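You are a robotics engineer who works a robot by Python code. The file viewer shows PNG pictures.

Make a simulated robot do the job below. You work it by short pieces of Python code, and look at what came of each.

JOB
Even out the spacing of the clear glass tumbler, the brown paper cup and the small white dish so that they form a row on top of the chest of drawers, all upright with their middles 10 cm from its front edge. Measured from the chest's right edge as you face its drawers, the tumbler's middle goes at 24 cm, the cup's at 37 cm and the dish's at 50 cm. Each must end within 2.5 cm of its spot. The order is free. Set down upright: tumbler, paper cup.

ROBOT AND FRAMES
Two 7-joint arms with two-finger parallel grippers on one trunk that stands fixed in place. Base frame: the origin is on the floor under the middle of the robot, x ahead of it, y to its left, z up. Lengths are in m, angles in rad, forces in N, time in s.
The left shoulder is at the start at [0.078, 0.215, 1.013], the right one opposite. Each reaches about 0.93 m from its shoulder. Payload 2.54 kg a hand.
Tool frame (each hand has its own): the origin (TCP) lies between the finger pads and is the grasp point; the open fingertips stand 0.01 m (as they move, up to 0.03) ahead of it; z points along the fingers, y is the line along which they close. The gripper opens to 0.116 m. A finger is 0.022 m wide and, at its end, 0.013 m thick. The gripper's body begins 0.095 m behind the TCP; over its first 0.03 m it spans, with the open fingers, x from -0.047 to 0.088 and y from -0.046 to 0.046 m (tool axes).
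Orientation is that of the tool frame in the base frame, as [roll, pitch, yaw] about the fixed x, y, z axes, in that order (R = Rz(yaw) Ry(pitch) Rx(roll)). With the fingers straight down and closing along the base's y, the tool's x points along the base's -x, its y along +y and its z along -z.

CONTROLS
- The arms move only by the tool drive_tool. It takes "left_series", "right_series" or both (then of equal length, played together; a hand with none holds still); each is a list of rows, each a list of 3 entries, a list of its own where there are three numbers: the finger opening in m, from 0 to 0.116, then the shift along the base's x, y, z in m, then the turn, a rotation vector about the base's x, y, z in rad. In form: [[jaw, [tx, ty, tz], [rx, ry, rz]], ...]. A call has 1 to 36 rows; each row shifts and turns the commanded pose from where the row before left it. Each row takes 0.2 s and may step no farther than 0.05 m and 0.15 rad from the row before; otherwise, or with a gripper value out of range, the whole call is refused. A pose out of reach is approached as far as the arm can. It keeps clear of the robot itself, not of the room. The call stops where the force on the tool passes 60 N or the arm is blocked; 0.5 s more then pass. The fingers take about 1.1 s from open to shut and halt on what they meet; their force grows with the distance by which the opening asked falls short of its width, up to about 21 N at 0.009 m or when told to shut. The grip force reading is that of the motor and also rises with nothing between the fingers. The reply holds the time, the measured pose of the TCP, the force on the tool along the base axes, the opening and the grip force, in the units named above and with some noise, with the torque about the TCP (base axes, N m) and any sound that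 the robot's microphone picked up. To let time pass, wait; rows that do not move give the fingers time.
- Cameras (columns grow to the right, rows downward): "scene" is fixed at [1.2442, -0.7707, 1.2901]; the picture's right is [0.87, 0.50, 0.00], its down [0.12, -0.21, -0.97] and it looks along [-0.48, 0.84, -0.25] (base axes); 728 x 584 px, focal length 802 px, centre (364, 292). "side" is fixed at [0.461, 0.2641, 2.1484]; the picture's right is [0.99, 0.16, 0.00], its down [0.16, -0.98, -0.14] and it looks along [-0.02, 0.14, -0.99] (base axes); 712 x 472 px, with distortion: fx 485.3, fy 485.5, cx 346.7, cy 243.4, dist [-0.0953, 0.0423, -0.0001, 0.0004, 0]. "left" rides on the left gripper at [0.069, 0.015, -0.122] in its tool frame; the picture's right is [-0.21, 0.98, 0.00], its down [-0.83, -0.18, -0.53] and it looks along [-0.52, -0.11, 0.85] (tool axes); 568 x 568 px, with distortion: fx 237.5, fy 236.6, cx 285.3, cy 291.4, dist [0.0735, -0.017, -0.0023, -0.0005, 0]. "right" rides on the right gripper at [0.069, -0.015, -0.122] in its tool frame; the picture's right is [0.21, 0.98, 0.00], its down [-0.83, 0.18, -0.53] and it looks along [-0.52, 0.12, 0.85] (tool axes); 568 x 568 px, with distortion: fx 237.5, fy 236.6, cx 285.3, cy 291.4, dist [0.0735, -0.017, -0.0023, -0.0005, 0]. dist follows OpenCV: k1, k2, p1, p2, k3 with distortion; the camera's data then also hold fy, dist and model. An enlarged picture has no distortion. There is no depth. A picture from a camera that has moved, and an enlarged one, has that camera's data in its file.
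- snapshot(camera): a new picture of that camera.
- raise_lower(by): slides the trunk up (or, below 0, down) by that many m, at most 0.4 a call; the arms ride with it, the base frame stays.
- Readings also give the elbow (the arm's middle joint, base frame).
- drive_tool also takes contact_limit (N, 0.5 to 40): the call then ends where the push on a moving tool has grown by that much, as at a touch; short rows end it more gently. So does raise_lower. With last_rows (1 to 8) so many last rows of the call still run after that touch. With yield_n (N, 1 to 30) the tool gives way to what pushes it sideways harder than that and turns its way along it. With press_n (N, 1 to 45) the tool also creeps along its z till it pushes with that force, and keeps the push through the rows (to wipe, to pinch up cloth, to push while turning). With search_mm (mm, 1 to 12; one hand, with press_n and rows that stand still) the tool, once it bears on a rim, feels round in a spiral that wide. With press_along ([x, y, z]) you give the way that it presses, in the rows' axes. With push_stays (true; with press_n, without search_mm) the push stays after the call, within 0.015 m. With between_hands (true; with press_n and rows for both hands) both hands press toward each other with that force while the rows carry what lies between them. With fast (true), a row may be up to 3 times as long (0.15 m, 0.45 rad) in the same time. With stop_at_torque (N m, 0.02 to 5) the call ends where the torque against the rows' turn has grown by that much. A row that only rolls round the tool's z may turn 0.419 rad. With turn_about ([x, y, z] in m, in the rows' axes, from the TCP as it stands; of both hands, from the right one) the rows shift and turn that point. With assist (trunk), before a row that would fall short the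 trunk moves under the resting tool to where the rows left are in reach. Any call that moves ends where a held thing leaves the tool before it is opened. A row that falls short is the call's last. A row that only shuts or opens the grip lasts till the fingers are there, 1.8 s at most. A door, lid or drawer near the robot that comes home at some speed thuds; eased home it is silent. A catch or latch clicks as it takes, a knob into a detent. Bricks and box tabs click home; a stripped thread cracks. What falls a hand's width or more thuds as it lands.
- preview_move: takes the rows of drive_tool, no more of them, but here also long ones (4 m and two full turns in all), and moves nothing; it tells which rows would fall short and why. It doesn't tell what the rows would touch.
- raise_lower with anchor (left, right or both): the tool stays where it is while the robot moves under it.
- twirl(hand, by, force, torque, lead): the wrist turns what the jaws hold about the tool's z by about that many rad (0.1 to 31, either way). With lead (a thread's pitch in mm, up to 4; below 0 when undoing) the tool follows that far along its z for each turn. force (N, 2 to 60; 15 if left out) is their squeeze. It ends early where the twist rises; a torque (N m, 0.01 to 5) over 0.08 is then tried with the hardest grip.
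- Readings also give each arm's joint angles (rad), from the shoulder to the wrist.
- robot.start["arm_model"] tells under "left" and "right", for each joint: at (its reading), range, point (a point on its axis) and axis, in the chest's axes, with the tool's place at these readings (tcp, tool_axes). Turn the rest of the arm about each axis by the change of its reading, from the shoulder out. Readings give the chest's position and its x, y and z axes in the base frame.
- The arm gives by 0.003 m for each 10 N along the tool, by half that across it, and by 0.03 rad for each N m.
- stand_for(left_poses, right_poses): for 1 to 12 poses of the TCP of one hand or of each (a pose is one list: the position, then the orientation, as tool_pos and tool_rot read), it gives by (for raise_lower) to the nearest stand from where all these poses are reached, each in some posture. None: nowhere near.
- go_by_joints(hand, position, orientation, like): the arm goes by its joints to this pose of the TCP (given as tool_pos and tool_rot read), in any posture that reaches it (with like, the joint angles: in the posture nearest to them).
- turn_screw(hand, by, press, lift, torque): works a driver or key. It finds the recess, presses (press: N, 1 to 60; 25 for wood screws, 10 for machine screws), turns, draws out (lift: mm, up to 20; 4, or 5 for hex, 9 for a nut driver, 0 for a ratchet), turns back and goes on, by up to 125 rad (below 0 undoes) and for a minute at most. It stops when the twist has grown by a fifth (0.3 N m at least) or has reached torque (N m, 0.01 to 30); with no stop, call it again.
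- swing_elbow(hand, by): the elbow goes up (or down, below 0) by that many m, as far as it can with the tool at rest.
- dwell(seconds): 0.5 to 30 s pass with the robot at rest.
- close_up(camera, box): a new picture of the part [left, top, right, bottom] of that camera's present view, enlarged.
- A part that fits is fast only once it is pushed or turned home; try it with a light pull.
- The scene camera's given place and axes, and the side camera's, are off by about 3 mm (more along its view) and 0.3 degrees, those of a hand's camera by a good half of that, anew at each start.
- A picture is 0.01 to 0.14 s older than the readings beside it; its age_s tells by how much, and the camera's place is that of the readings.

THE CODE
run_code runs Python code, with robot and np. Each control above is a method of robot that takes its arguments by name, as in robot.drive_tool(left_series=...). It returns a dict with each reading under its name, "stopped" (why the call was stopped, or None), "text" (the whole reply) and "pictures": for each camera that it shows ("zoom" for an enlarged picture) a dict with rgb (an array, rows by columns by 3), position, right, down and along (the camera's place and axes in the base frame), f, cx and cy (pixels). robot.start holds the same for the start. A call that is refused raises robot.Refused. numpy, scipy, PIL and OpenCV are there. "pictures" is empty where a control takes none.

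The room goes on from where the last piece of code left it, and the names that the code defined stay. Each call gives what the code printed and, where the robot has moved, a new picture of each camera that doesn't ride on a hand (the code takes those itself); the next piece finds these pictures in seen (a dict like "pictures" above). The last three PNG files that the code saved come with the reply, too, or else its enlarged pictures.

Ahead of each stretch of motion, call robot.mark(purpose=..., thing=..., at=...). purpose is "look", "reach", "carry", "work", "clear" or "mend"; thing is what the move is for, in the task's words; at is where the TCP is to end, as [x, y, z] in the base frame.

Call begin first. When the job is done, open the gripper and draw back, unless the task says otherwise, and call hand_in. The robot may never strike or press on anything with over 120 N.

Request:
begin()

```text
The code runs in /workdir/runs/start0.
time: 0.0
left_tool_pos: [0.302, 0.4588, 1.1449]
left_tool_rot: [-3.141, 0.003, 3.14]
left_force: [0.3, -1.1, 0.3]
left_wrist_torque: [-0.03, -0.01, -0.02]
left_opening: 0.1161
left_finger_force: 0.1
left_joint angles: [2.196, -0.206, 1.091, 1.665, 0.824, 2.011, 1.353]
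left_elbow: [0.3549, 0.1607, 1.2192]
right_tool_pos: [0.331, 0.0425, 1.1276]
right_tool_rot: [3.14, 0.001, -3.141]
right_force: [0.3, 0.0, 0.2]
right_wrist_torque: [0.01, 0.0, 0.0]
right_opening: 0.1158
right_finger_force: 0.1
right_joint angles: [2.227, 0.211, -1.223, 1.632, -0.848, 1.929, -1.466]
right_elbow: [0.347, -0.2694, 1.2294]
trunk travel left (down, up): [-0.249, 0.04]
chest position: [0.0478, -0.0004, 1.0138]
chest axes: [[1.0, 0.0004, 0.0], [-0.0004, 1.0, 0.0], [0.0, 0.0, 1.0]]
at 0 s; pictures: scene, side
```

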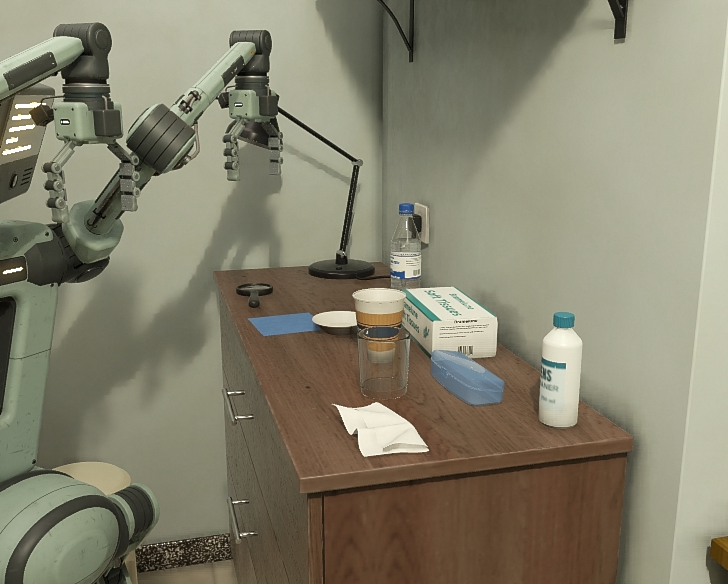

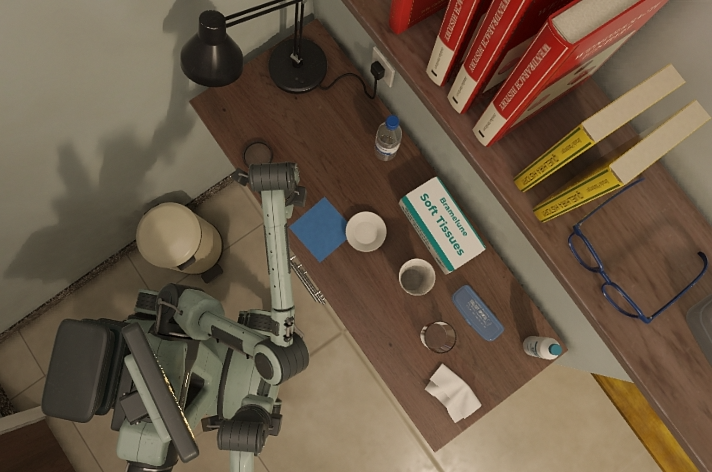

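```python
import numpy as np, cv2
from PIL import Image
st=robot.start
print(st.keys())
for k,p in st['pictures'].items():
    print(k,{a:b for a,b in p.items() if a!='rgb'})
print(st['arm_model'])
def save(p,n): Image.fromarray(p['rgb']).save(n)
z1=robot.close_up(camera='scene',box=[280,260,460,420])['pictures']['zoom']
z2=robot.close_up(camera='side',box=[320,190,520,370])['pictures']['zoom']
print({a:b for a,b in z1.items() if a!='rgb'}, z1['rgb'].shape)
print({a:b for a,b in z2.items() if a!='rgb'}, z2['rgb'].shape)
```

```text
dict_keys(['stopped', 'text', 'time', 'left_tool_pos', 'left_tool_rot', 'left_force', 'left_wrist_torque', 'left_opening', 'left_finger_force', 'left_joint angles', 'left_elbow', 'right_tool_pos', 'right_tool_rot', 'right_force', 'right_wrist_torque', 'right_opening', 'right_finger_force', 'right_joint angles', 'right_elbow', 'trunk travel left (down, up)', 'chest position', 'chest axes', 'pictures', 'arm_model'])
scene {'position': array([ 1.2442, -0.7707,  1.2901]), 'right': array([0.8669, 0.4984, 0.    ]), 'down': array([ 0.1227, -0.2134, -0.9692]), 'along': array([-0.4831,  0.8403, -0.2461]), 'f': 802.3, 'cx': 364.0, 'cy': 292.0, 'age_s': 0.064}
right {'position': array([0.2603, 0.0282, 1.2483]), 'right': array([-0.2149,  0.9766,  0.0014]), 'down': array([0.8255, 0.1809, 0.5348]), 'along': array([ 0.522 ,  0.1161, -0.845 ]), 'f': 237.5, 'cx': 285.3, 'cy': 291.4, 'fy': 236.6, 'dist': array([ 0.0735, -0.017 , -0.0023, -0.0005,  0.    ]), 'model': 'radial', 'age_s': 0.028}
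left {'position': array([0.233 , 0.475 , 1.2655]), 'right': array([ 2.142e-01,  9.768e-01, -4.000e-04]), 'down': array([ 0.8264, -0.181 ,  0.5331]), 'along': array([ 0.5207, -0.1145, -0.8461]), 'f': 237.5, 'cx': 285.3, 'cy': 291.4, 'fy': 236.6, 'dist': array([ 0.0735, -0.017 , -0.0023, -0.0005,  0.    ]), 'model': 'radial', 'age_s': 0.037}
side {'position': array([0.461 , 0.2641, 2.1484]), 'right': array([0.9865, 0.1636, 0.    ]), 'down': array([ 0.162 , -0.9769, -0.1394]), 'along': array([-0.0228,  0.1375, -0.9902]), 'f': 485.3, 'cx': 346.7, 'cy': 243.4, 'fy': 485.5, 'dist': array([-0.0953,  0.0423, -0.0001,  0.0004,  0.    ]), 'model': 'radial', 'age_s': 0.07}
{'left': {'at': [2.19562, -0.20682, 1.09118, 1.66417, 0.8238, 2.00992, 1.35315], 'range': [[-1.15192, 2.96706], [-0.40143, 2.56563], [-2.56563, 2.56563], [0.03491, 2.51327], [-2.86234, 2.86234], [-2.00713, 2.00713], [-3.00197, 3.00197]], 'point': [[0.03, 0.1506, 0.0], [0.03, 0.215, 0.0], [0.1134, 0.1934, 0.0601], [0.3054, 0.1605, 0.21], [0.2997, 0.2542, 0.2686], [0.2544, 0.4585, 0.3669], [0.2544, 0.4585, 0.3119]], 'axis': [[0.0, -1.0, 0.0], [-0.585, 0.0, 0.811], [-0.7938, 0.2053, -0.5725], [-0.5958, -0.4515, 0.6642], [0.1957, -0.8837, -0.4252], [-0.9763, -0.2163, 0.0001], [0.0001, -0.0001, 1.0]], 'slides': [False, False, False, False, False, False, False], 'tcp': [0.2544, 0.4585, 0.1319], 'tool_axes': [[-1.0, -0.0004, 0.0001], [-0.0004, 1.0, 0.0001], [-0.0001, 0.0001, -1.0]]}, 'right': {'at': [2.22669, 0.21136, -1.22365, 1.63206, -0.8491, 1.92911, -1.46573], 'range': [[-1.15192, 2.96706], [-0.40143, 2.56563], [-2.56563, 2.56563], [0.03491, 2.51327], [-2.86234, 2.86234], [-2.00713, 2.00713], [-3.00197, 3.00197]], 'point': [[0.03, -0.1506, 0.0], [0.03, -0.215, 0.0], [0.1114, -0.237, 0.0626], [0.3002, -0.2701, 0.2165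], [0.3049, -0.1719, 0.2673], [0.2821, 0.0433, 0.3488], [0.2821, 0.0434, 0.2938]], 'axis': [[0.0, -1.0, 0.0], [0.6099, 0.0, -0.7925], [0.7748, -0.2099, 0.5963], [-0.6301, -0.3327, 0.7016], [-0.0986, 0.9305, 0.3527], [-0.9945, -0.1049, -0.0012], [0.001, 0.0022, -1.0]], 'slides': [False, False, False, False, False, False, False], 'tcp': [0.2823, 0.0438, 0.1138], 'tool_axes': [[-1.0, 0.0, -0.001], [0.0, 1.0, 0.0022], [0.001, 0.0022, -1.0]]}}
{'position': array([ 1.2442, -0.7707,  1.2901]), 'right': array([0.8669, 0.4984, 0.    ]), 'down': array([ 0.1227, -0.2134, -0.9692]), 'along': array([-0.4831,  0.8403, -0.2461]), 'f': 2928.3, 'cx': 342.1, 'cy': 116.8, 'age_s': 0.064} (584, 728, 3)
{'position': array([0.461 , 0.2641, 2.1484]), 'right': array([0.9865, 0.1636, 0.    ]), 'down': array([ 0.162 , -0.9769, -0.1394]), 'along': array([-0.0228,  0.1375, -0.9902]), 'f': 1259.8, 'cx': 161.9, 'cy': 140.3, 'age_s': 0.07} (475, 712, 3)
at 0 s; pictures: 002_zoom.png, 003_zoom.png
```

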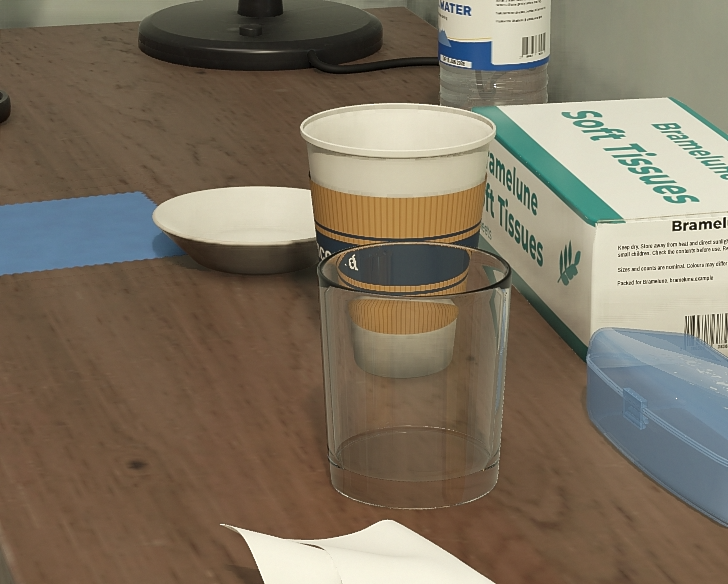

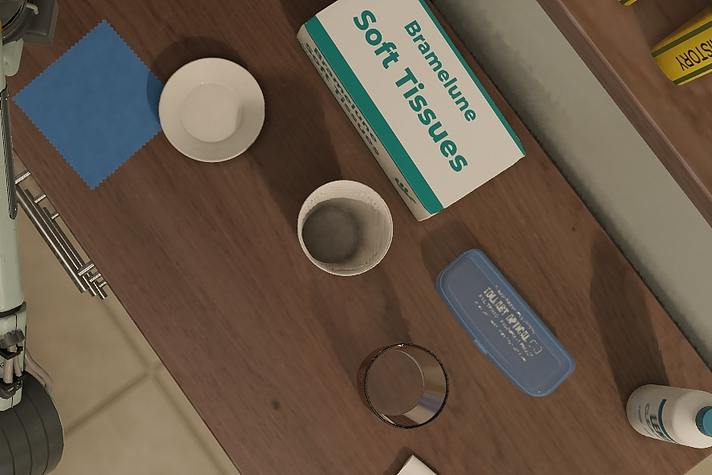

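```python
P=st['pictures']
Image.fromarray(np.hstack([P['left']['rgb'],P['right']['rgb']])).resize((1704,852),Image.LANCZOS).save('hands.png')
z3=robot.close_up(camera='side',box=[400,320,590,470])['pictures']['zoom']
z4=robot.close_up(camera='scene',box=[270,380,660,540])['pictures']['zoom']
save(z3,'z3.png');save(z4,'z4.png')
for z in (z3,z4):print({a:b for a,b in z.items() if a!='rgb'}, z['rgb'].shape)
```

```text
{'position': array([0.461 , 0.2641, 2.1484]), 'right': array([0.9865, 0.1636, 0.    ]), 'down': array([ 0.162 , -0.9769, -0.1394]), 'along': array([-0.0228,  0.1375, -0.9902]), 'f': 1454.9, 'cx': -102.7, 'cy': -230.5, 'age_s': 0.07} (475, 712, 3)
{'position': array([ 1.2442, -0.7707,  1.2901]), 'right': array([0.8669, 0.4984, 0.    ]), 'down': array([ 0.1227, -0.2134, -0.9692]), 'along': array([-0.4831,  0.8403, -0.2461]), 'f': 1497.6, 'cx': 175.5, 'cy': 38.9, 'age_s': 0.064} (584, 728, 3)
at 0 s; pictures: hands.png, z3.png, z4.png
```

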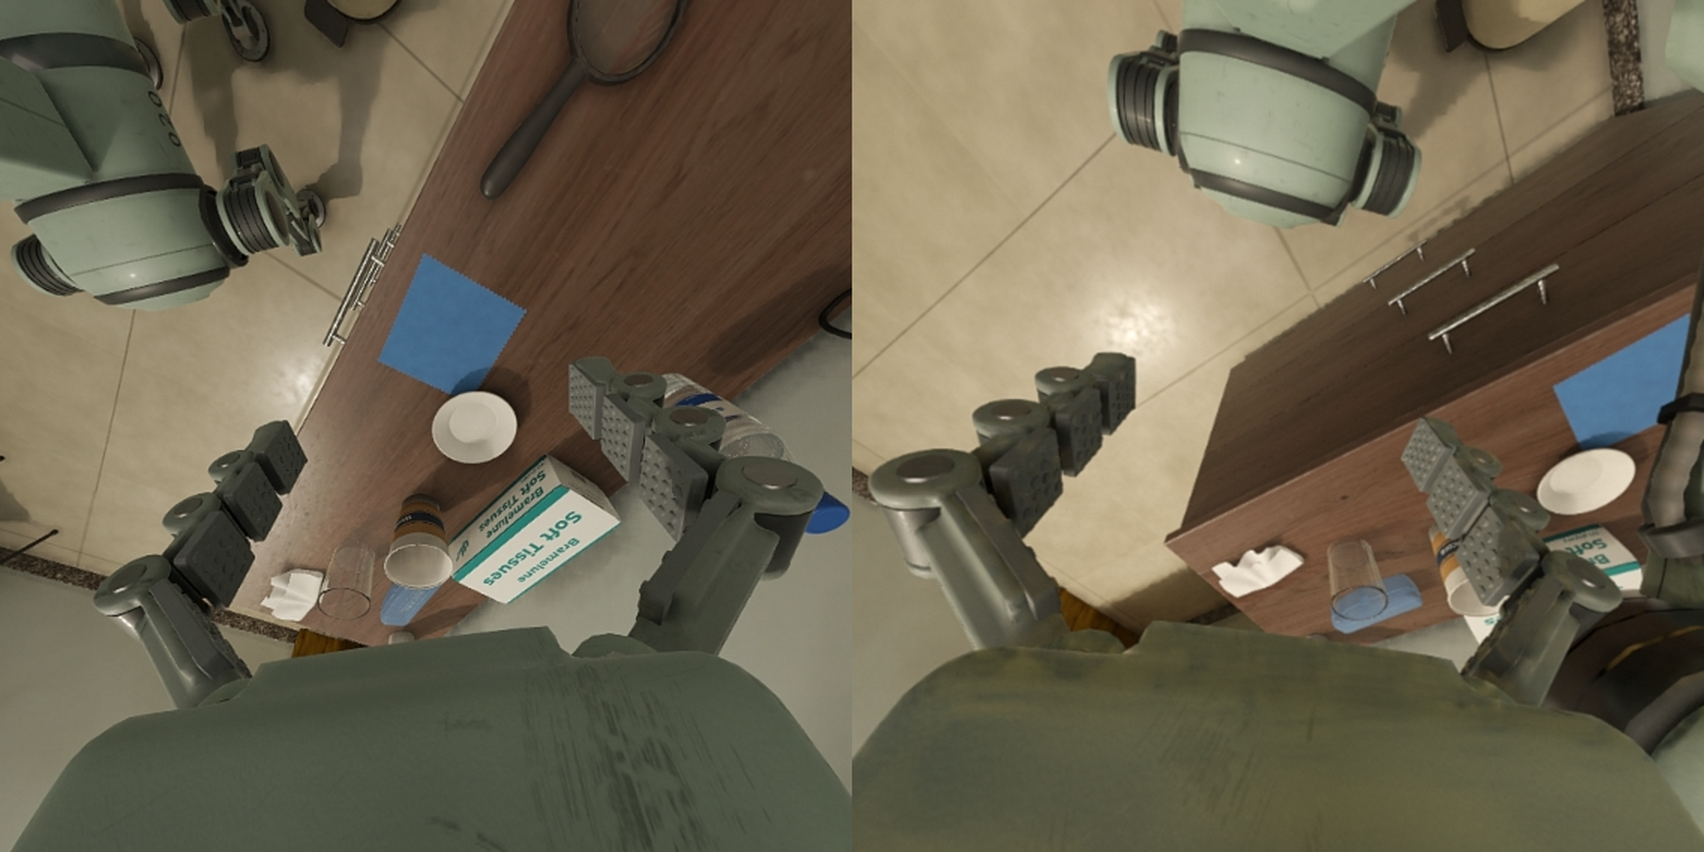

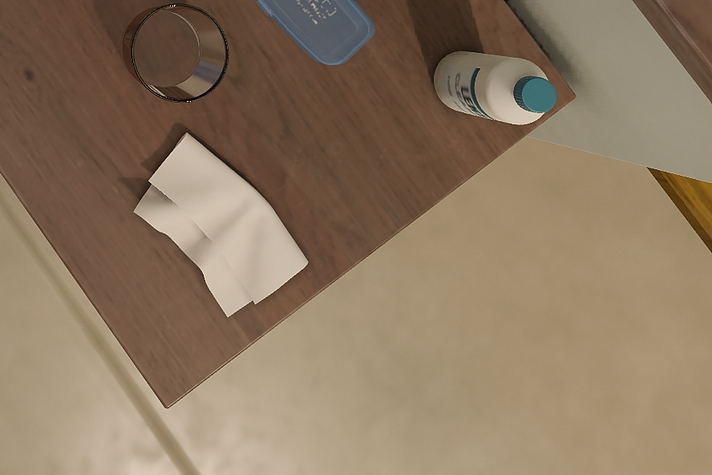

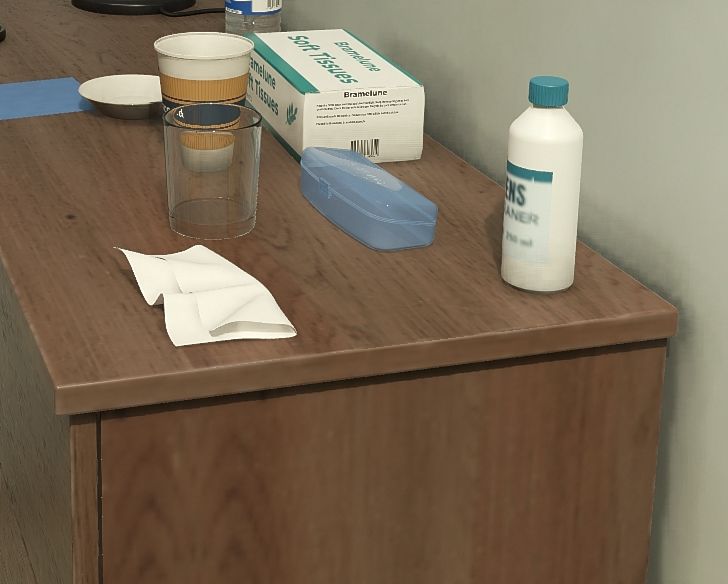

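```python
def ray(p,u,v):
    fy=p.get('fy',p['f'])
    if 'dist' in p:
        K=np.array([[p['f'],0,p['cx']],[0,fy,p['cy']],[0,0,1]])
        x,y=cv2.undistortPointsIter(np.array([[[u,v]]],float),K,np.array(p['dist'],float),None,None,(3,100,1e-9))[0,0]
    else:
        x=(u-p['cx'])/p['f'];y=(v-p['cy'])/fy
    d=x*p['right']+y*p['down']+p['along']
    return np.array(p['position']),d/np.linalg.norm(d)
def proj(p,X):
    X=np.atleast_2d(X)-p['position']
    c=np.stack([X@p['right'],X@p['down'],X@p['along']],1)
    fy=p.get('fy',p['f'])
    K=np.array([[p['f'],0,p['cx']],[0,fy,p['cy']],[0,0,1]])
    return cv2.projectPoints(c,np.zeros(3),np.zeros(3),K,np.array(p.get('dist',np.zeros(5)),float))[0][:,0]
def tri(*obs):
    A=np.zeros((3,3));b=np.zeros(3);R=[]
    for p,u,v in obs:
        o,d=ray(p,u,v);M=np.eye(3)-np.outer(d,d);A+=M;b+=M@o;R.append((o,M))
    X=np.linalg.solve(A,b)
    return X,[round(float(np.linalg.norm(M@(X-o))),4) for o,M in R]
def onz(p,u,v,z):
    o,d=ray(p,u,v);return o+d*(z-o[2])/d[2]
np.set_printoptions(precision=4,suppress=True)
print('FR',tri((z3,167,407),(z4,56,388)))
print('FR3',tri((z3,167,407),(z4,56,388),(P['right'],(1167-852)/1.5,543/1.5)))
print('BR',tri((z3,576,97),(z4,679,309)))
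print('FL',tri((P['side'],190,101),(P['scene'],214,272)))
print('knot',tri((z3,28,75),(z4,71,217)),tri((z2,276,377),(z1,136,465),(P['right'],(1345-852)/1.5,496/1.5)))
print('cloth',tri((z2,105,18),(z1,143,192),(P['left'],527/1.5,311/1.5)))
```

```text
FR (array([ 0.7479, -0.0591,  0.8427]), [0.0, 0.0])
FR3 (array([ 0.7481, -0.0562,  0.8435]), [0.0027, 0.0025, 0.0047])
BR (array([1.0652, 0.2561, 0.8446]), [0.0006, 0.0006])
FL (array([-0.0901,  0.7829,  0.8322]), [0.0031, 0.0031])
knot (array([0.5888, 0.1962, 0.8423]), [0.0002, 0.0002]) (array([0.5869, 0.2108, 0.8391]), [0.0131, 0.0078, 0.011])
cloth (array([0.3499, 0.5636, 0.8404]), [0.0017, 0.0032, 0.0026])
at 0 s; pictures: none, as the robot has not moved
```

```python
def cu(cam,box): return robot.close_up(camera=cam,box=box)['pictures']['zoom']
sT=cu('side',[380,298,498,377]); sC=cu('side',[358,237,476,316]); sD=cu('side',[288,190,406,269])
cT=cu('scene',[320,310,450,414]); cC=cu('scene',[300,280,422,378])
for n,z in dict(sT=sT,sC=sC,sD=sD).items(): save(z,n+'.png')
```

```text
at 0 s; pictures: sT.png, sC.png, sD.png
```

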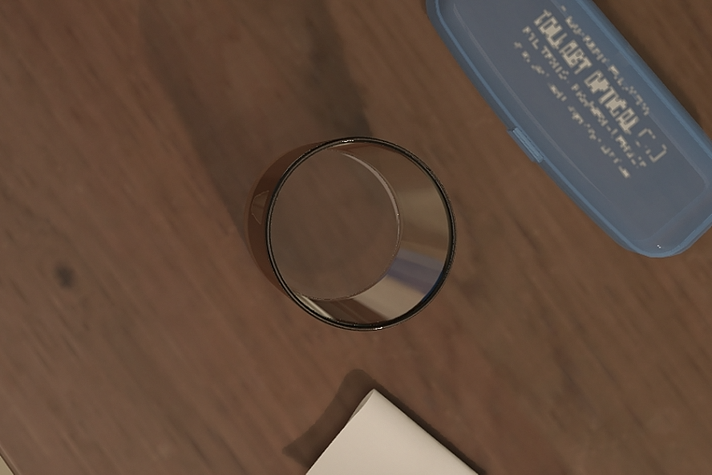

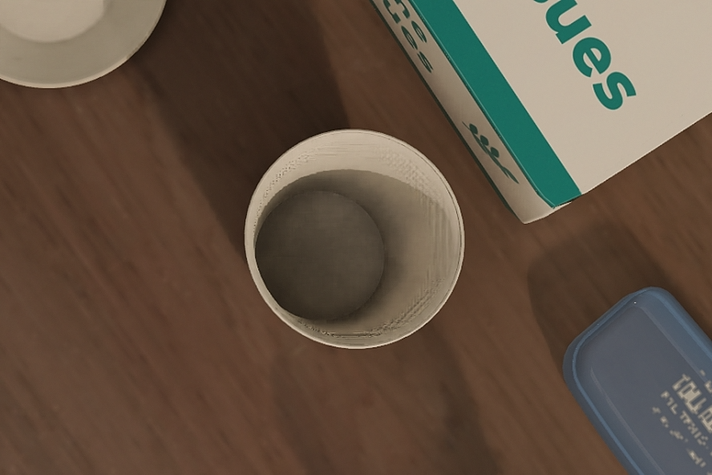

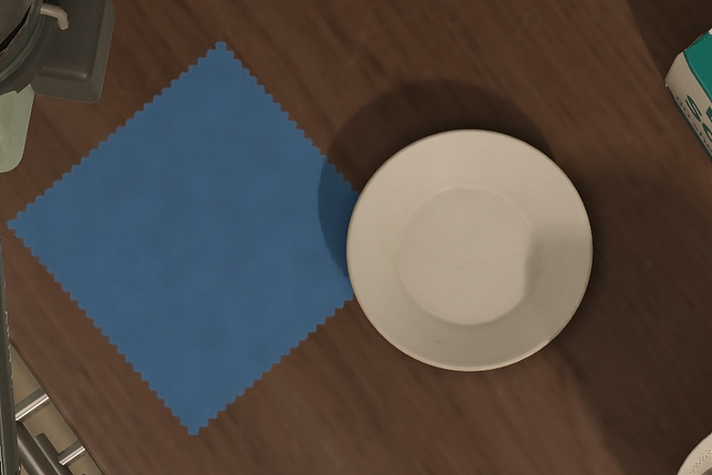

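```python
lD=cu('left',[240,160,400,320])
for n,z in dict(cT=cT,cC=cC,lD=lD).items(): save(z,n+'.png')
```

```text
at 0 s; pictures: cT.png, cC.png, lD.png
```

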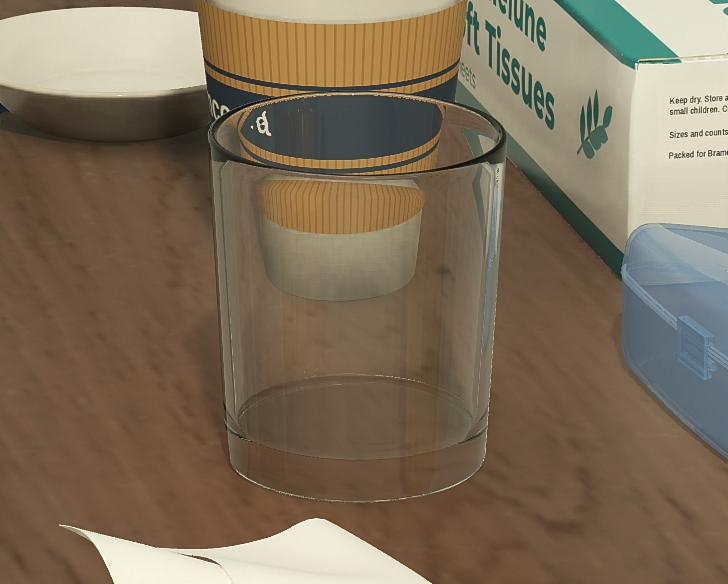

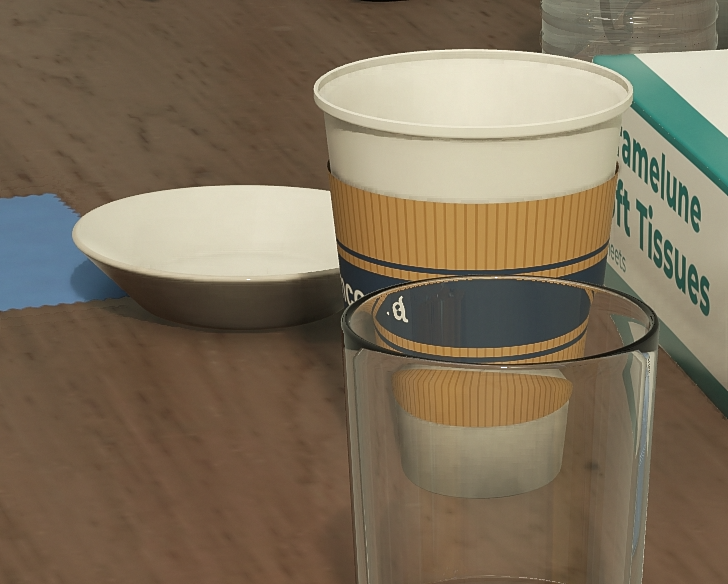

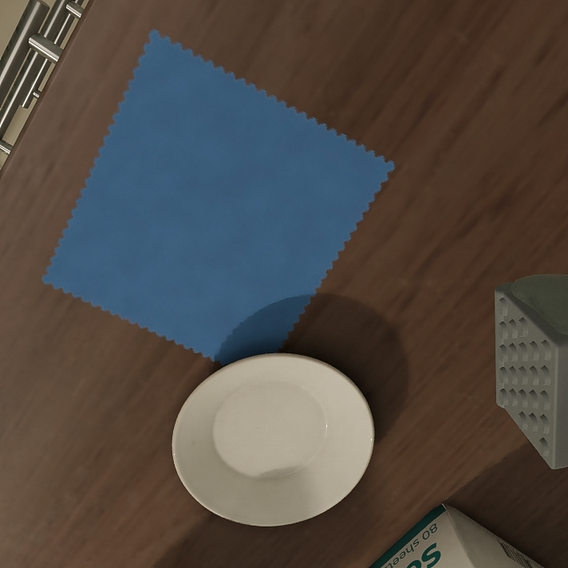

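```python
from scipy.optimize import least_squares
def fitc(obs,x0):
    def res(q):
        r=[]
        for p,pts in obs:
            th=np.linspace(0,2*np.pi,1440)
            C=proj(p,np.stack([q[0]+q[3]*np.cos(th),q[1]+q[3]*np.sin(th),q[2]+0*th],1))
            sc=np.linalg.norm(q[:3]-p['position'])/p['f']
            for u,v in pts:
                r.append(cv2.pointPolygonTest(C.astype(np.float32),(float(u),float(v)),True)*sc)
        return np.array(r)
    s=least_squares(res,x0,diff_step=None,jac=lambda q:np.stack([(res(q+e*2e-4)-res(q-e*2e-4))/4e-4 for e in np.eye(4)],1))
    return s.x,np.abs(s.fun).max()
T,e=fitc([(sT,[(266,233),(457,234),(360,137),(362,331)]),(cT,[(208,133),(507,133),(357,91),(357,174)])],[.69,.22,.93,.04]);print('T',T,e)
C,e=fitc([(sC,[(245,239),(465,239),(355,129),(355,349)]),(cC,[(314,92),(634,94),(474,49),(474,137)])],[.62,.36,.95,.045]);print('C',C,e)
D,e=fitc([(sD,[(346,251),(593,250),(469,129),(470,372)]),(cC,[(72,232),(235,185),(235,281)]),(lD,[(172,446),(374,432),(280,353),(268,526)])],[.47,.47,.87,.055]);print('D',D,e)
zt=0.842
FR=onz(z3,167,407,zt);BR=onz(z3,576,97,zt);FL=onz(P['side'],190,101,zt)
print(FR,BR,FL, onz(P['scene'],214,272,zt))
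a=FL-FR;print(np.degrees(np.arctan2(a[1],a[0])),np.linalg.norm(a)); b=BR-FR;print(np.degrees(np.arctan2(b[1],b[0])),np.linalg.norm(b))
ea=a/np.linalg.norm(a); eb=np.array([ea[1],-ea[0],0])
def ab(X): X=np.array(X)[:3]-FR; return np.array([X@ea,X@eb])
def W(a,b,z=zt): X=FR+a*ea+b*eb; X[2]=z; return X
for n,q in dict(T=T,C=C,D=D).items(): print(n,ab(q))
print('cloth',[ab(onz(sD,u,v,zt)) for u,v in [(221,41),(7,224),(193,436)]])
print('tissue',[ab(onz(z3,u,v,zt+.01)) for u,v in [(186,132),(134,211),(228,317),(307,264),(265,195)]])
print('box',[ab(onz(z2,u,v,zt+.03)) for u,v in [(297,37),(419,221),(525,155)]])
print('case',[ab(onz(z2,u,v,zt+.02)) for u,v in [(436,282),(478,250),(575,365),(530,396),(480,348)]])
print('front edge chk',[ab(onz(z2,u,v,zt)) for u,v in [(241,474),(105,278)]],[ab(onz(P['left'],u/1.5,v/1.5,zt)) for u,v in [(515,0),(305,420),(226,607)]])
print('targets',W(.24,.1),W(.37,.1),W(.5,.1))
print('tumbler base front',onz(cT,357,502,zt), 'dish base front',onz(cC,235,329,zt))
print('box top corner',tri((z2,431,216),(z1,594,223)))
```

```text
T [0.6995 0.2386 0.9354 0.0399] 0.0012115127598363081
C [0.6175 0.3753 0.9533 0.0455] 0.002079082852516627
D [0.4777 0.4817 0.8658 0.0553] 0.00333077585013366
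[ 0.7481 -0.0593  0.842 ] [1.067  0.2563 0.842 ] [-0.0835  0.781   0.842 ] [-0.0646  0.7485  0.842 ]
134.70586977150083 1.1822161128077937
44.70616980298637 0.44862670376170544
T [0.2459 0.175 ]
C [0.4008 0.2129]
D [0.5747 0.1884]
cloth [array([0.7231, 0.1547]), array([0.7095, 0.0263]), array([0.581 , 0.0401])]
tissue [array([0.176 , 0.1498]), array([0.1487, 0.0733]), array([0.0318, 0.0865]), array([0.0275, 0.1683]), array([0.094 , 0.1737])]
box [array([0.5858, 0.3037]), array([0.3604, 0.2923]), array([0.3518, 0.4212])]
case [array([0.3003, 0.2712]), array([0.3015, 0.3257]), array([0.1532, 0.3353]), array([0.1551, 0.2797]), array([0.2219, 0.2676])]
front edge chk [array([ 0.2581, -0.0017]), array([ 0.4987, -0.0011])] [array([ 0.8843, -0.0034]), array([0.4505, 0.0003]), array([-0.0202,  0.0399])]
targets [0.6504 0.1816 0.842 ] [0.5589 0.274  0.842 ] [0.4675 0.3664 0.842 ]
tumbler base front [0.7134 0.2114 0.842 ] dish base front [0.4884 0.4513 0.842 ]
box top corner (array([0.7039, 0.4039, 0.9134]), [0.0017, 0.0017])
at 0 s; pictures: none, as the robot has not moved
```

```python
g=cu('scene',[0,60,300,240]);save(g,'g.png')
def onb(p,u,v,b):
    o,d=ray(p,u,v); t=(b-(o-FR)@eb)/(d@eb); return o+t*d
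for uv in [(412,60),(620,40)]:
    X=onb(P['scene'],*uv,0.46);print('bracket foot',X,ab(X))
from scipy.spatial.transform import Rotation as Rot
p0=np.array(st['left_tool_pos'])
way=[np.r_[D[:2],.93],np.r_[D[:2],.864],np.r_[D[:2],.89],W(.5,.1,.89),W(.5,.1,.864),W(.5,.1,.99),np.r_[C[:2],.99],np.r_[C[:2],.945],W(.37,.1,.97),W(.37,.1,.945),W(.37,.1,.99),np.r_[T[:2],.99],np.r_[T[:2],.91],W(.24,.1,.93),W(.24,.1,.91),W(.24,.1,1.03)]
rows=[];q=p0
for w in way: rows.append([.116,list(map(float,w-q)),[0,0,0]]);q=w
print(robot.preview_move(left_series=rows)['text'])
```

```text
bracket foot [0.368  0.9787 1.3542] [1.0051 0.46  ]
bracket foot [0.9856 0.3547 1.3517] [0.1272 0.46  ]
left hand would fall short: row 1, 2, 3, 4, 5, 6, 7, 8, 9, 10, 11, 12, 13, 14, 15, 16 (row 1: the arm would meet the other arm; short by 0.268 m and 0.0 rad; another posture of the arm reaches the last pose; with assist the robot looks for a place from which the rows are in reach)
at 0 s; pictures: scene, side, g.png
```

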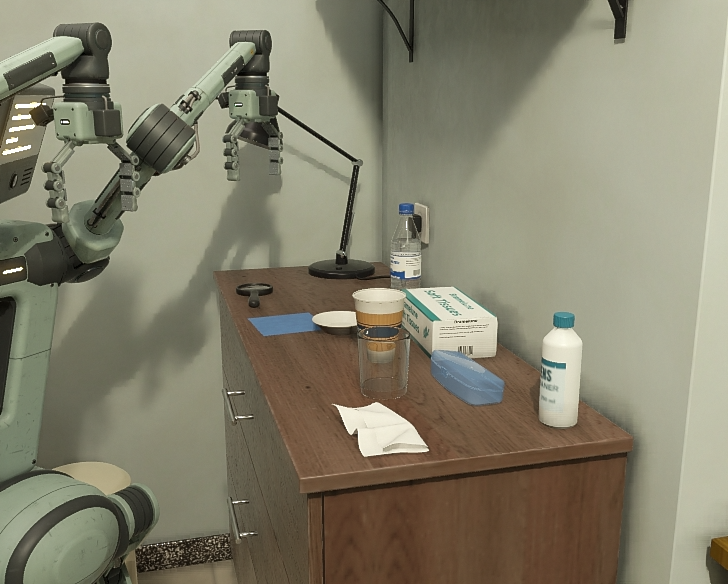

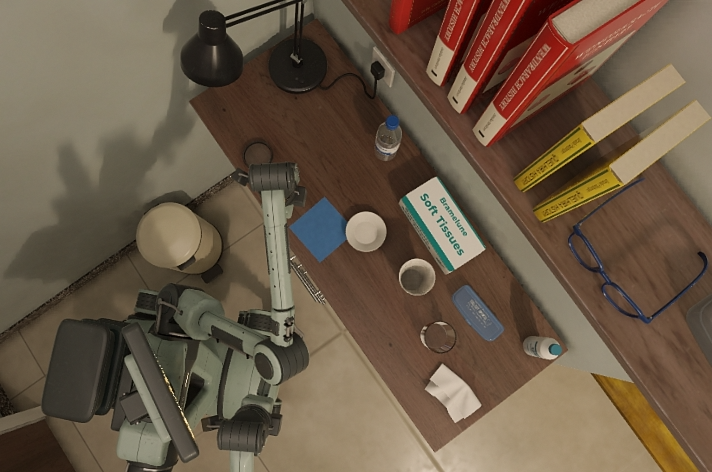

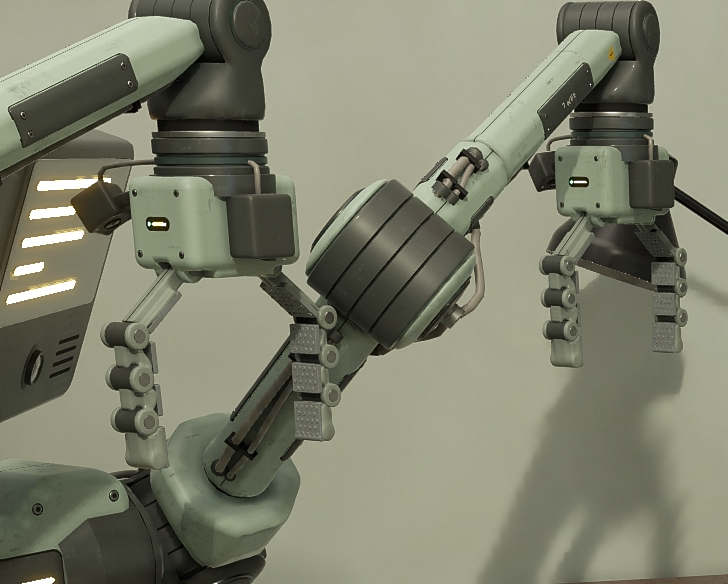

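```python
for d in ([0,-.08,0],[0,-.12,0],[0,-.16,0],[0,-.2,0],[0.04,-.2,-.03],[0.04,-.26,-.05]):
    rr=[[.116,d,[0,0,0]]]+[[.116,[0,0,0],[0,0,0]]]*(len(rows)-1)
    r=robot.preview_move(left_series=rows,right_series=rr);print(d,r['text'])
print(r.keys())
dn=[np.pi,0,np.pi]
print(robot.stand_for(left_poses=[list(map(float,w))+dn for w in way[:12]])['text'])
print(robot.stand_for(right_poses=[list(map(float,w))+dn for w in way[11:15]])['text'])
```

```text
[0, -0.08, 0] left hand would fall short: row 1, 4, 5, 6, 7, 9, 14, 15, 16 (row 1: the arm would meet the other arm; short by 0.268 m and 0.0 rad; another posture of the arm reaches the last pose; with assist the robot looks for a place from which the rows are in reach)
[0, -0.12, 0] left hand would fall short: row 1, 4, 5, 6, 7, 9, 10, 11, 12, 14, 15, 16 (row 1: the arm would meet the other arm; short by 0.268 m and 0.0 rad; another posture of the arm reaches the last pose; with assist the robot looks for a place from which the rows are in reach)
right hand would fall short: row 1, 2, 3, 4, 5, 6, 7, 8, 9 (row 1: the arm would meet the robot's body; short by 0.098 m and 0.0 rad; another posture of the arm reaches the last pose; with assist the robot looks for a place from which the rows are in reach)
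[0, -0.16, 0] left hand would fall short: row 4, 5, 6, 7, 9, 10, 11, 12, 14, 15, 16 (row 4: joint 2, 6 at its end (1 is at the shoulder); short by 0.027 m and 0.0 rad; another posture of the arm reaches the last pose; with assist the robot looks for a place from which the rows are in reach)
right hand would fall short: row 1, 2, 3, 4, 5, 6, 7, 8, 9 (row 1: the arm would meet the robot's body; short by 0.137 m and 0.0 rad; another posture of the arm reaches the last pose; with assist the robot looks for a place from which the rows are in reach)
[0, -0.2, 0] left hand would fall short: row 4, 5, 6, 7, 9, 10, 11, 12, 14, 15, 16 (row 4: joint 2, 6 at its end (1 is at the shoulder); short by 0.027 m and 0.0 rad; another posture of the arm reaches the last pose; with assist the robot looks for a place from which the rows are in reach)
right hand would fall short: row 1, 2, 3, 4, 5, 6, 7, 8, 9 (row 1: the arm would meet the robot's body; short by 0.176 m and 0.0 rad; another posture of the arm reaches the last pose; with assist the robot looks for a place from which the rows are in reach)
[0.04, -0.2, -0.03] left hand would fall short: row 4, 5, 6, 7, 9, 14, 15, 16 (row 4: joint 2, 6 at its end (1 is at the shoulder); short by 0.027 m and 0.0 rad; another posture of the arm reaches the last pose; with assist the robot looks for a place from which the rows are in reach)
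[0.04, -0.26, -0.05] left hand would fall short: row 4, 5, 6, 7, 9, 14, 15, 16 (row 4: joint 2, 6 at its end (1 is at the shoulder); short by 0.027 m and 0.0 rad; another posture of the arm reaches the last pose; with assist the robot looks for a place from which the rows are in reach)
right hand would fall short: row 1 (row 1: the arm would meet the robot's body; short by 0.218 m and 0.0 rad; another posture of the arm reaches the last pose; with assist the robot looks for a place from which the rows are in reach)
dict_keys(['stopped', 'text', 'left hand would fall short', 'right hand would fall short', 'pictures'])
by: None
by: None
at 0 s; pictures: scene, side
```

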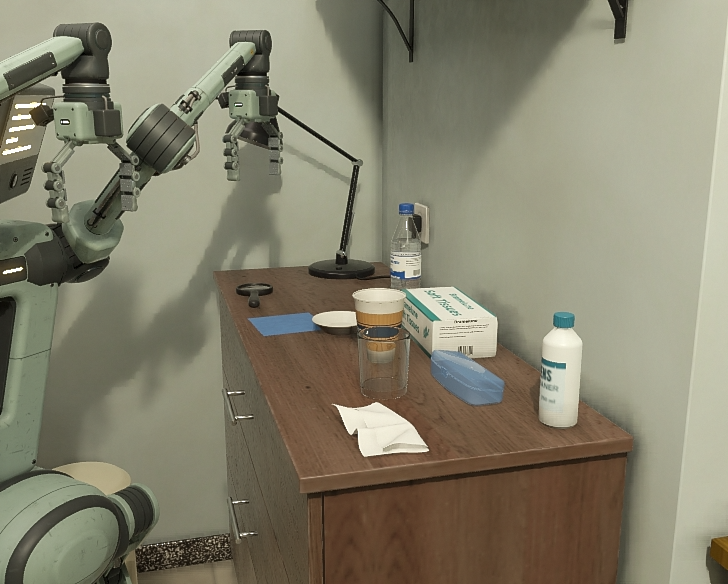

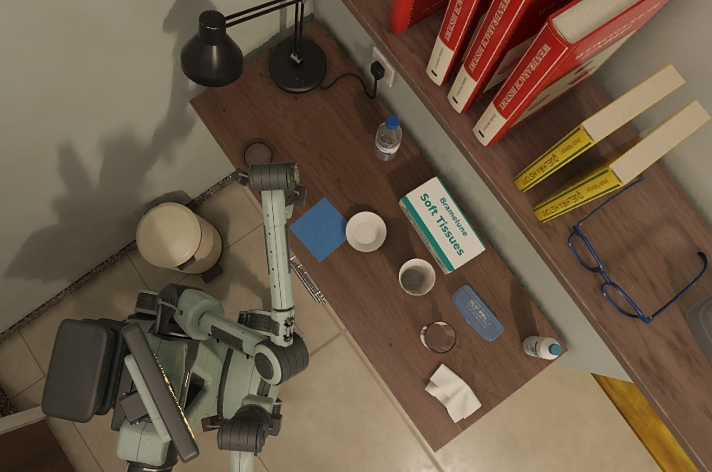

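```python
AM=st['arm_model'];chest=np.array(st['chest position'])
def fk(h,q,ch=None):
    ch=chest if ch is None else ch
    m=AM[h];R=np.eye(3);t=np.zeros(3);pts=[];axs=[]
    for i in range(7):
        p=np.array(m['point'][i]);ax=np.array(m['axis'][i]);ax=ax/np.linalg.norm(ax)
        pts.append(R@p+t+ch);axs.append(R@ax)
        Ri=cv2.Rodrigues(ax*(q[i]-m['at'][i]))[0]
        t=t+R@(p-Ri@p);R=R@Ri
    return R@np.array(m['tcp'])+t+ch,R@np.array(m['tool_axes']).T,np.array(pts),np.array(axs)
def ik(h,pos,Rt,q0,ch=None):
    lo,hi=np.array(AM[h]['range']).T
    def res(q):
        p,R,_,_=fk(h,q,ch);return np.r_[p-pos,0.3*Rot.from_matrix(R@Rt.T).as_rotvec()]
    def jac(q):
        p,R,pts,axs=fk(h,q,ch);return np.vstack([np.cross(axs,p-pts).T,0.3*axs.T])
    s=least_squares(res,np.clip(q0,lo+1e-3,hi-1e-3),jac=jac,bounds=(lo,hi),max_nfev=60)
    return s.x,np.linalg.norm(s.fun)
Rd=Rot.from_euler('xyz',dn).as_matrix()
rng=np.random.default_rng(0)
def sols(h,pos,Rt,n=25,ch=None):
    lo,hi=np.array(AM[h]['range']).T;out=[];best=9
    for _ in range(n):
        q,e=ik(h,pos,Rt,rng.uniform(lo,hi),ch);best=min(best,e)
        if e<1e-3: out.append(q)
    return out,best
names=dict(D=way[1],Dt=way[4],C=way[7],Ct=way[9],T=way[12],Tup=way[11],Tt=way[14])
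for h in ('left','right'):
  for n,w in names.items():
    S,best=sols(h,w,Rd)
    print(h,n,w,len(S),round(best,4),robot.stand_for(**{h+'_poses':[list(map(float,w))+dn]})['text'])
    S=sorted(S,key=lambda q:q[2])
    for q in ([S[0],S[len(S)//2],S[-1]] if S else []): print('    ',np.round(q,2),fk(h,q)[2][3].round(3))
```

```text
left D [0.4777 0.4817 0.864 ] 14 0.0 by: 0.0
     [ 2.08  1.4  -1.91  1.69  1.67 -1.72  0.28] [0.15  0.556 1.046]
     [-0.37  1.94  0.32  1.69 -1.24  1.46 -2.92] [0.143 0.539 1.13 ]
     [2.59 0.21 2.54 1.69 0.19 0.9  2.4 ] [0.269 0.297 1.296]
left Dt [0.4675 0.3664 0.864 ] 10 0.0 by: 0.0
     [ 1.85  1.31 -1.64  1.93 -1.43  1.73 -2.51] [0.184 0.547 1.042]
     [-0.8   1.89  0.92  1.93 -1.33  1.58 -2.54] [0.176 0.542 1.092]
     [ 2.6  -0.14  2.56  1.93  0.52  0.88  2.33] [0.273 0.176 1.303]
left C [0.6175 0.3753 0.945 ] 16 0.0 by: 0.0
     [ 2.11  0.85 -1.98  1.23  1.89 -1.69  0.33] [0.292 0.466 1.131]
     [-0.8   2.42  0.69  1.23 -0.95  1.5  -2.91] [0.283 0.437 1.192]
     [ 2.35 -0.09  2.48  1.23  0.53  1.32  2.54] [0.337 0.195 1.249]
left Ct [0.5589 0.274  0.945 ] 15 0.0 by: 0.0
     [ 2.42  0.75 -2.35  1.59 -0.99  1.46 -2.57] [0.264 0.443 1.205]
     [ 1.71  0.88 -1.3   1.59  1.67 -1.95  0.74] [0.313 0.472 1.053]
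     [ 2.54 -0.35  2.57  1.59 -2.52 -1.23 -0.58] [0.28  0.105 1.278]
left T [0.6995 0.2386 0.91  ] 12 0.0 by: 0.0
     [ 1.79  0.49 -1.6   0.92  1.68 -1.75  0.44] [0.388 0.362 1.083]
     [ 1.52 -0.34  0.96  0.92 -1.14 -2.01 -0.47] [0.413 0.113 1.009]
     [ 2.16 -0.22  2.57  0.92  0.6   1.39  2.84] [0.374 0.149 1.19 ]
left Tup [0.6995 0.2386 0.99  ] 10 0.0 by: None
     [ 2.2   0.26 -2.52  0.75  2.5  -1.6   0.2 ] [0.364 0.293 1.2  ]
     [ 1.77 -0.31  1.2   0.75 -1.38 -2.   -0.43] [0.409 0.126 1.087]
     [ 1.82 -0.32  1.34  0.74 -1.51 -1.95 -0.44] [0.405 0.123 1.101]
left Tt [0.6504 0.1816 0.91  ] 8 0.0 by: 0.0
     [ 1.96  0.52 -1.86  1.22  1.92 -1.6   0.65] [0.369 0.373 1.127]
     [ 1.6   0.52 -1.22  1.22 -1.67  1.92 -2.45] [0.391 0.371 1.03 ]
     [ 1.52  0.48 -1.07  1.22 -1.79  2.   -2.47] [0.396 0.361 1.007]
right D [0.4777 0.4817 0.864 ] 0 0.1657 by: None
right Dt [0.4675 0.3664 0.864 ] 0 0.0743 by: None
right C [0.6175 0.3753 0.945 ] 0 0.1274 by: None
right Ct [0.5589 0.274  0.945 ] 0 0.0364 by: None
right T [0.6995 0.2386 0.91  ] 0 0.0771 by: None
right Tup [0.6995 0.2386 0.99  ] 0 0.0899 by: None
right Tt [0.6504 0.1816 0.91  ] 0 0.019 by: None
at 0 s; pictures: scene, side
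```

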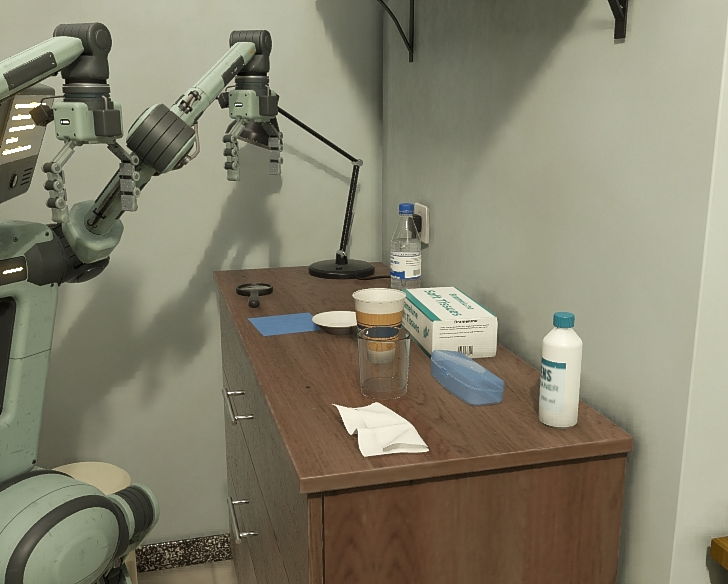

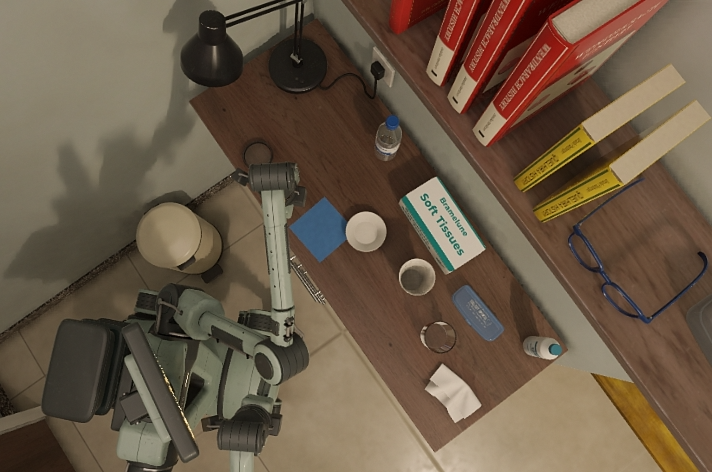

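```python
def RT(az,el):
    # fingers point along azimuth az, el degrees below horizontal
    return (Rot.from_euler('z',az,degrees=True)*Rot.from_euler('y',-(90-el),degrees=True)).as_matrix()@Rd
def Rof(rpy): return Rot.from_euler('xyz',rpy).as_matrix()
def longrows(p,R,way):
    rows=[]
    for w,Rw in way:
        rows.append([.116,[float(x) for x in w-p],[float(x) for x in Rot.from_matrix(Rw@R.T).as_rotvec()]]);p,R=w,Rw
    return rows
pr=np.array(st['right_tool_pos']);Rr=Rof(st['right_tool_rot']);pl=p0;Rl=Rof(st['left_tool_rot'])
for el in (35,45,55):
  for azT,azC in ((45,45),(45,55),(50,65)):
    R1=RT(azT,el);R2=RT(azC,el)
    gT=np.r_[T[:2],zt+.06];tT=W(.24,.1,zt+.06);gC=np.r_[C[:2],zt+.075];tC=W(.37,.1,zt+.075);up=np.array([0,0,.02])
    wayR=[(gT-.1*R1[:,2],R1),(gT,R1),(gT+up,R1),(tT+up,R1),(tT,R1),(tT-.1*R1[:,2],R1),(gC-.1*R2[:,2],R2),(gC,R2),(gC+up,R2),(tC+up,R2),(tC,R2),(tC-.1*R2[:,2],R2)]
    print(el,azT,azC,robot.preview_move(right_series=longrows(pr,Rr,wayR))['text'])
    S,best=sols('right',gC,R2,12);print('   cup j2 best',max([q[1] for q in S if q[1]<1.5] or [-9]),[round(q[3],2) for q in S[:1]],round(best,4))
```

```text
35 45 45 every row is in reach
   cup j2 best -0.3086047204954942 [np.float64(1.1)] 0.0
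35 45 55 every row is in reach
   cup j2 best -0.25044174454889295 [np.float64(1.09)] 0.0
35 50 65 every row is in reach
   cup j2 best -0.22859131877419692 [np.float64(1.03)] 0.0
45 45 45 right hand would fall short: row 1, 2, 3, 4, 5 (row 1: the arm would meet the other arm; short by 0.356 m and 1.012 rad; another posture of the arm reaches the last pose; with assist the robot looks for a place from which the rows are in reach)
   cup j2 best -0.38938411197544515 [np.float64(0.91)] 0.0
45 45 55 right hand would fall short: row 1, 2, 3, 4, 5 (row 1: the arm would meet the other arm; short by 0.356 m and 1.012 rad; another posture of the arm reaches the last pose; with assist the robot looks for a place from which the rows are in reach)
   cup j2 best -0.3502148397569766 [np.float64(0.9)] 0.0
45 50 65 right hand would fall short: row 1, 2, 3, 4, 8, 9 (row 1: the arm would meet the other arm; short by 0.355 m and 1.065 rad; another posture of the arm reaches the last pose; with assist the robot looks for a place from which the rows are in reach)
   cup j2 best -0.3374177869714726 [np.float64(0.83)] 0.0
55 45 45 right hand would fall short: row 1, 2, 3, 4, 5, 6, 7, 8, 9, 10, 11, 12 (row 1: the arm would meet the other arm; short by 0.372 m and 0.925 rad; the last pose is in reach with the trunk moved by -0.1 m; with assist the robot looks for a place from which the rows are in reach)
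   cup j2 best -9 [] 0.0225
55 45 55 right hand would fall short: row 1, 2, 3, 4, 5, 6, 7, 8, 9, 10, 11, 12 (row 1: the arm would meet the other arm; short by 0.372 m and 0.925 rad; another posture of the arm reaches the last pose; with assist the robot looks for a place from which the rows are in reach)
   cup j2 best -9 [] 0.0172
55 50 65 right hand would fall short: row 1, 2, 3, 4, 5, 6, 7, 8, 9, 10 (row 1: the arm would meet the other arm; short by 0.372 m and 0.995 rad; another posture of the arm reaches the last pose; with assist the robot looks for a place from which the rows are in reach)
   cup j2 best -9 [] 0.0162
at 0 s; pictures: scene, side
```

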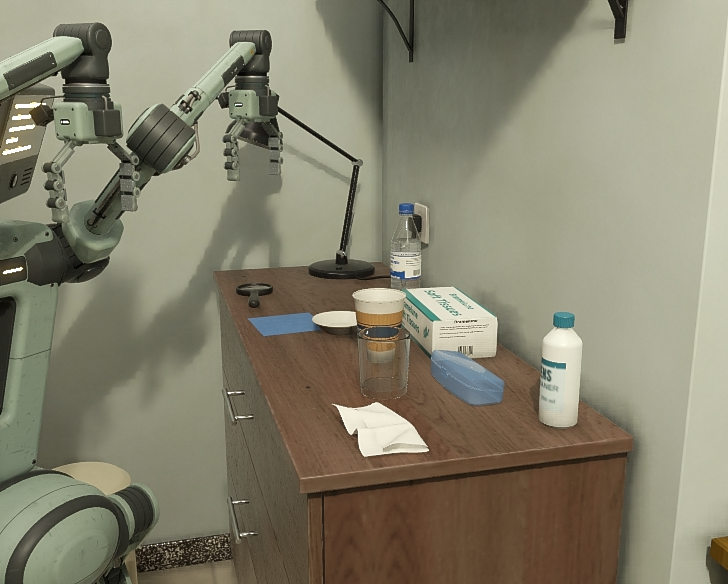

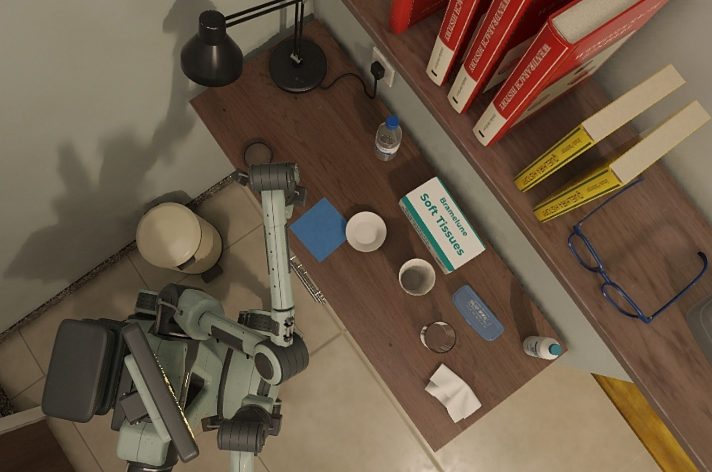

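```python
from math import comb
print('napkin corners',tri((z3,134,211),(z4,113,247)),tri((z3,186,132),(z4,198,244)))
def curve(ctrl,R0,R1,j0,j1=None,n=None,vmax=.04,wmax=.12,rot_span=(0,1)):
    ctrl=np.array(ctrl,float);k=len(ctrl)-1;j1=j0 if j1 is None else j1
    u=np.linspace(0,1,400);B=sum(comb(k,i)*(u**i*(1-u)**(k-i))[:,None]*ctrl[i] for i in range(k+1))
    L=np.r_[0,np.cumsum(np.linalg.norm(np.diff(B,axis=0),axis=1))]
    rv=Rot.from_matrix(R1@R0.T).as_rotvec()
    if n is None: n=int(max(3,np.ceil(1.35*max(L[-1]/vmax,np.linalg.norm(rv)/wmax/(rot_span[1]-rot_span[0])))))
    t=np.linspace(0,1,n+1);s=.3*t+.7*(3*t**2-2*t**3)
    pts=np.stack([np.interp(s*L[-1],L,B[:,i]) for i in range(3)],1)
    sr=np.clip((s-rot_span[0])/(rot_span[1]-rot_span[0]),0,1)
    return [[float(j0+(j1-j0)*s[i+1]),[float(x) for x in pts[i+1]-pts[i]],[float(x) for x in rv*(sr[i+1]-sr[i])]] for i in range(n)]
R1=RT(45,38);R2=RT(50,38)
gT=np.r_[T[:2],zt+.06]-.01*R1[:,2];tT=W(.24,.1,zt+.06)-.01*R1[:,2]
gC=np.r_[C[:2],zt+.07]-.01*R2[:,2];tC=W(.37,.1,zt+.07)-.01*R2[:,2]
preT=gT-.09*R1[:,2]
rowsA=curve([pr,pr+[.10,-.01,-.03],preT-.08*R1[:,2],preT],Rr,R1,.116)
print(len(rowsA),preT,robot.preview_move(right_series=rowsA)['text'])
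park=np.array([.48,-.02,1.0]);Rp=RT(35,38)
wayR=[(pr+[.1,0,-.04],Rr),(preT,R1),(gT,R1),(tT,R1),(tT-.08*R1[:,2],R1),(gC-.1*R2[:,2],R2),(gC,R2),(gC+up,R2),(tC,R2),(tC-.1*R2[:,2],R2),(park,Rp)]
rr=longrows(pr,Rr,wayR);Z=[.116,[0,0,0],[0,0,0]]
for az,el in ((0,90),(0,80),(0,70),(20,80),(20,70),(45,80),(45,70),(45,60)):
    R3=RT(az,el);gD=np.r_[D[:2],.864];tD=W(.5,.1,.864)
    wayL=[(gD+[0,0,.06],R3),(gD,R3),(gD+up,R3),(tD+up,R3),(tD,R3),(tD+[0,0,.05],R3),(tD+[-.03,.06,.15],R3)]
    ll=longrows(pl,Rl,wayL)
    print(az,el,robot.preview_move(right_series=rr+[Z]*len(ll),left_series=[Z]*len(rr)+ll)['text'])
```

```text
napkin corners (array([0.6916, 0.0999, 0.8707]), [0.0008, 0.0008]) (array([0.7271, 0.1698, 0.8561]), [0.0033, 0.0033])
14 [0.6437 0.1829 0.9636] every row is in reach
0 90 every row is in reach
0 80 every row is in reach
0 70 every row is in reach
20 80 left hand would fall short: row 15 (row 15: the arm would meet the robot's body; short by 0.018 m and 0.0 rad; another posture of the arm reaches the last pose; with assist the robot looks for a place from which the rows are in reach)
20 70 left hand would fall short: row 18 (row 18: the arm would meet the robot's body; short by 0.118 m and 0.0 rad; another posture of the arm reaches the last pose; with assist the robot looks for a place from which the rows are in reach)
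45 80 left hand would fall short: row 15, 16, 17, 18 (row 15: joint 2, 6 at its end (1 is at the shoulder); short by 0.034 m and 0.0 rad; another posture of the arm reaches the last pose; with assist the robot looks for a place from which the rows are in reach)
45 70 left hand would fall short: row 15, 16, 17, 18 (row 15: joint 2, 6 at its end (1 is at the shoulder); short by 0.033 m and 0.0 rad; another posture of the arm reaches the last pose; with assist the robot looks for a place from which the rows are in reach)
45 60 left hand would fall short: row 15, 16, 17, 18 (row 15: the arm would meet the robot's body; short by 0.068 m and 0.0 rad; another posture of the arm reaches the last pose; with assist the robot looks for a place from which the rows are in reach)
at 0 s; pictures: scene, side
```

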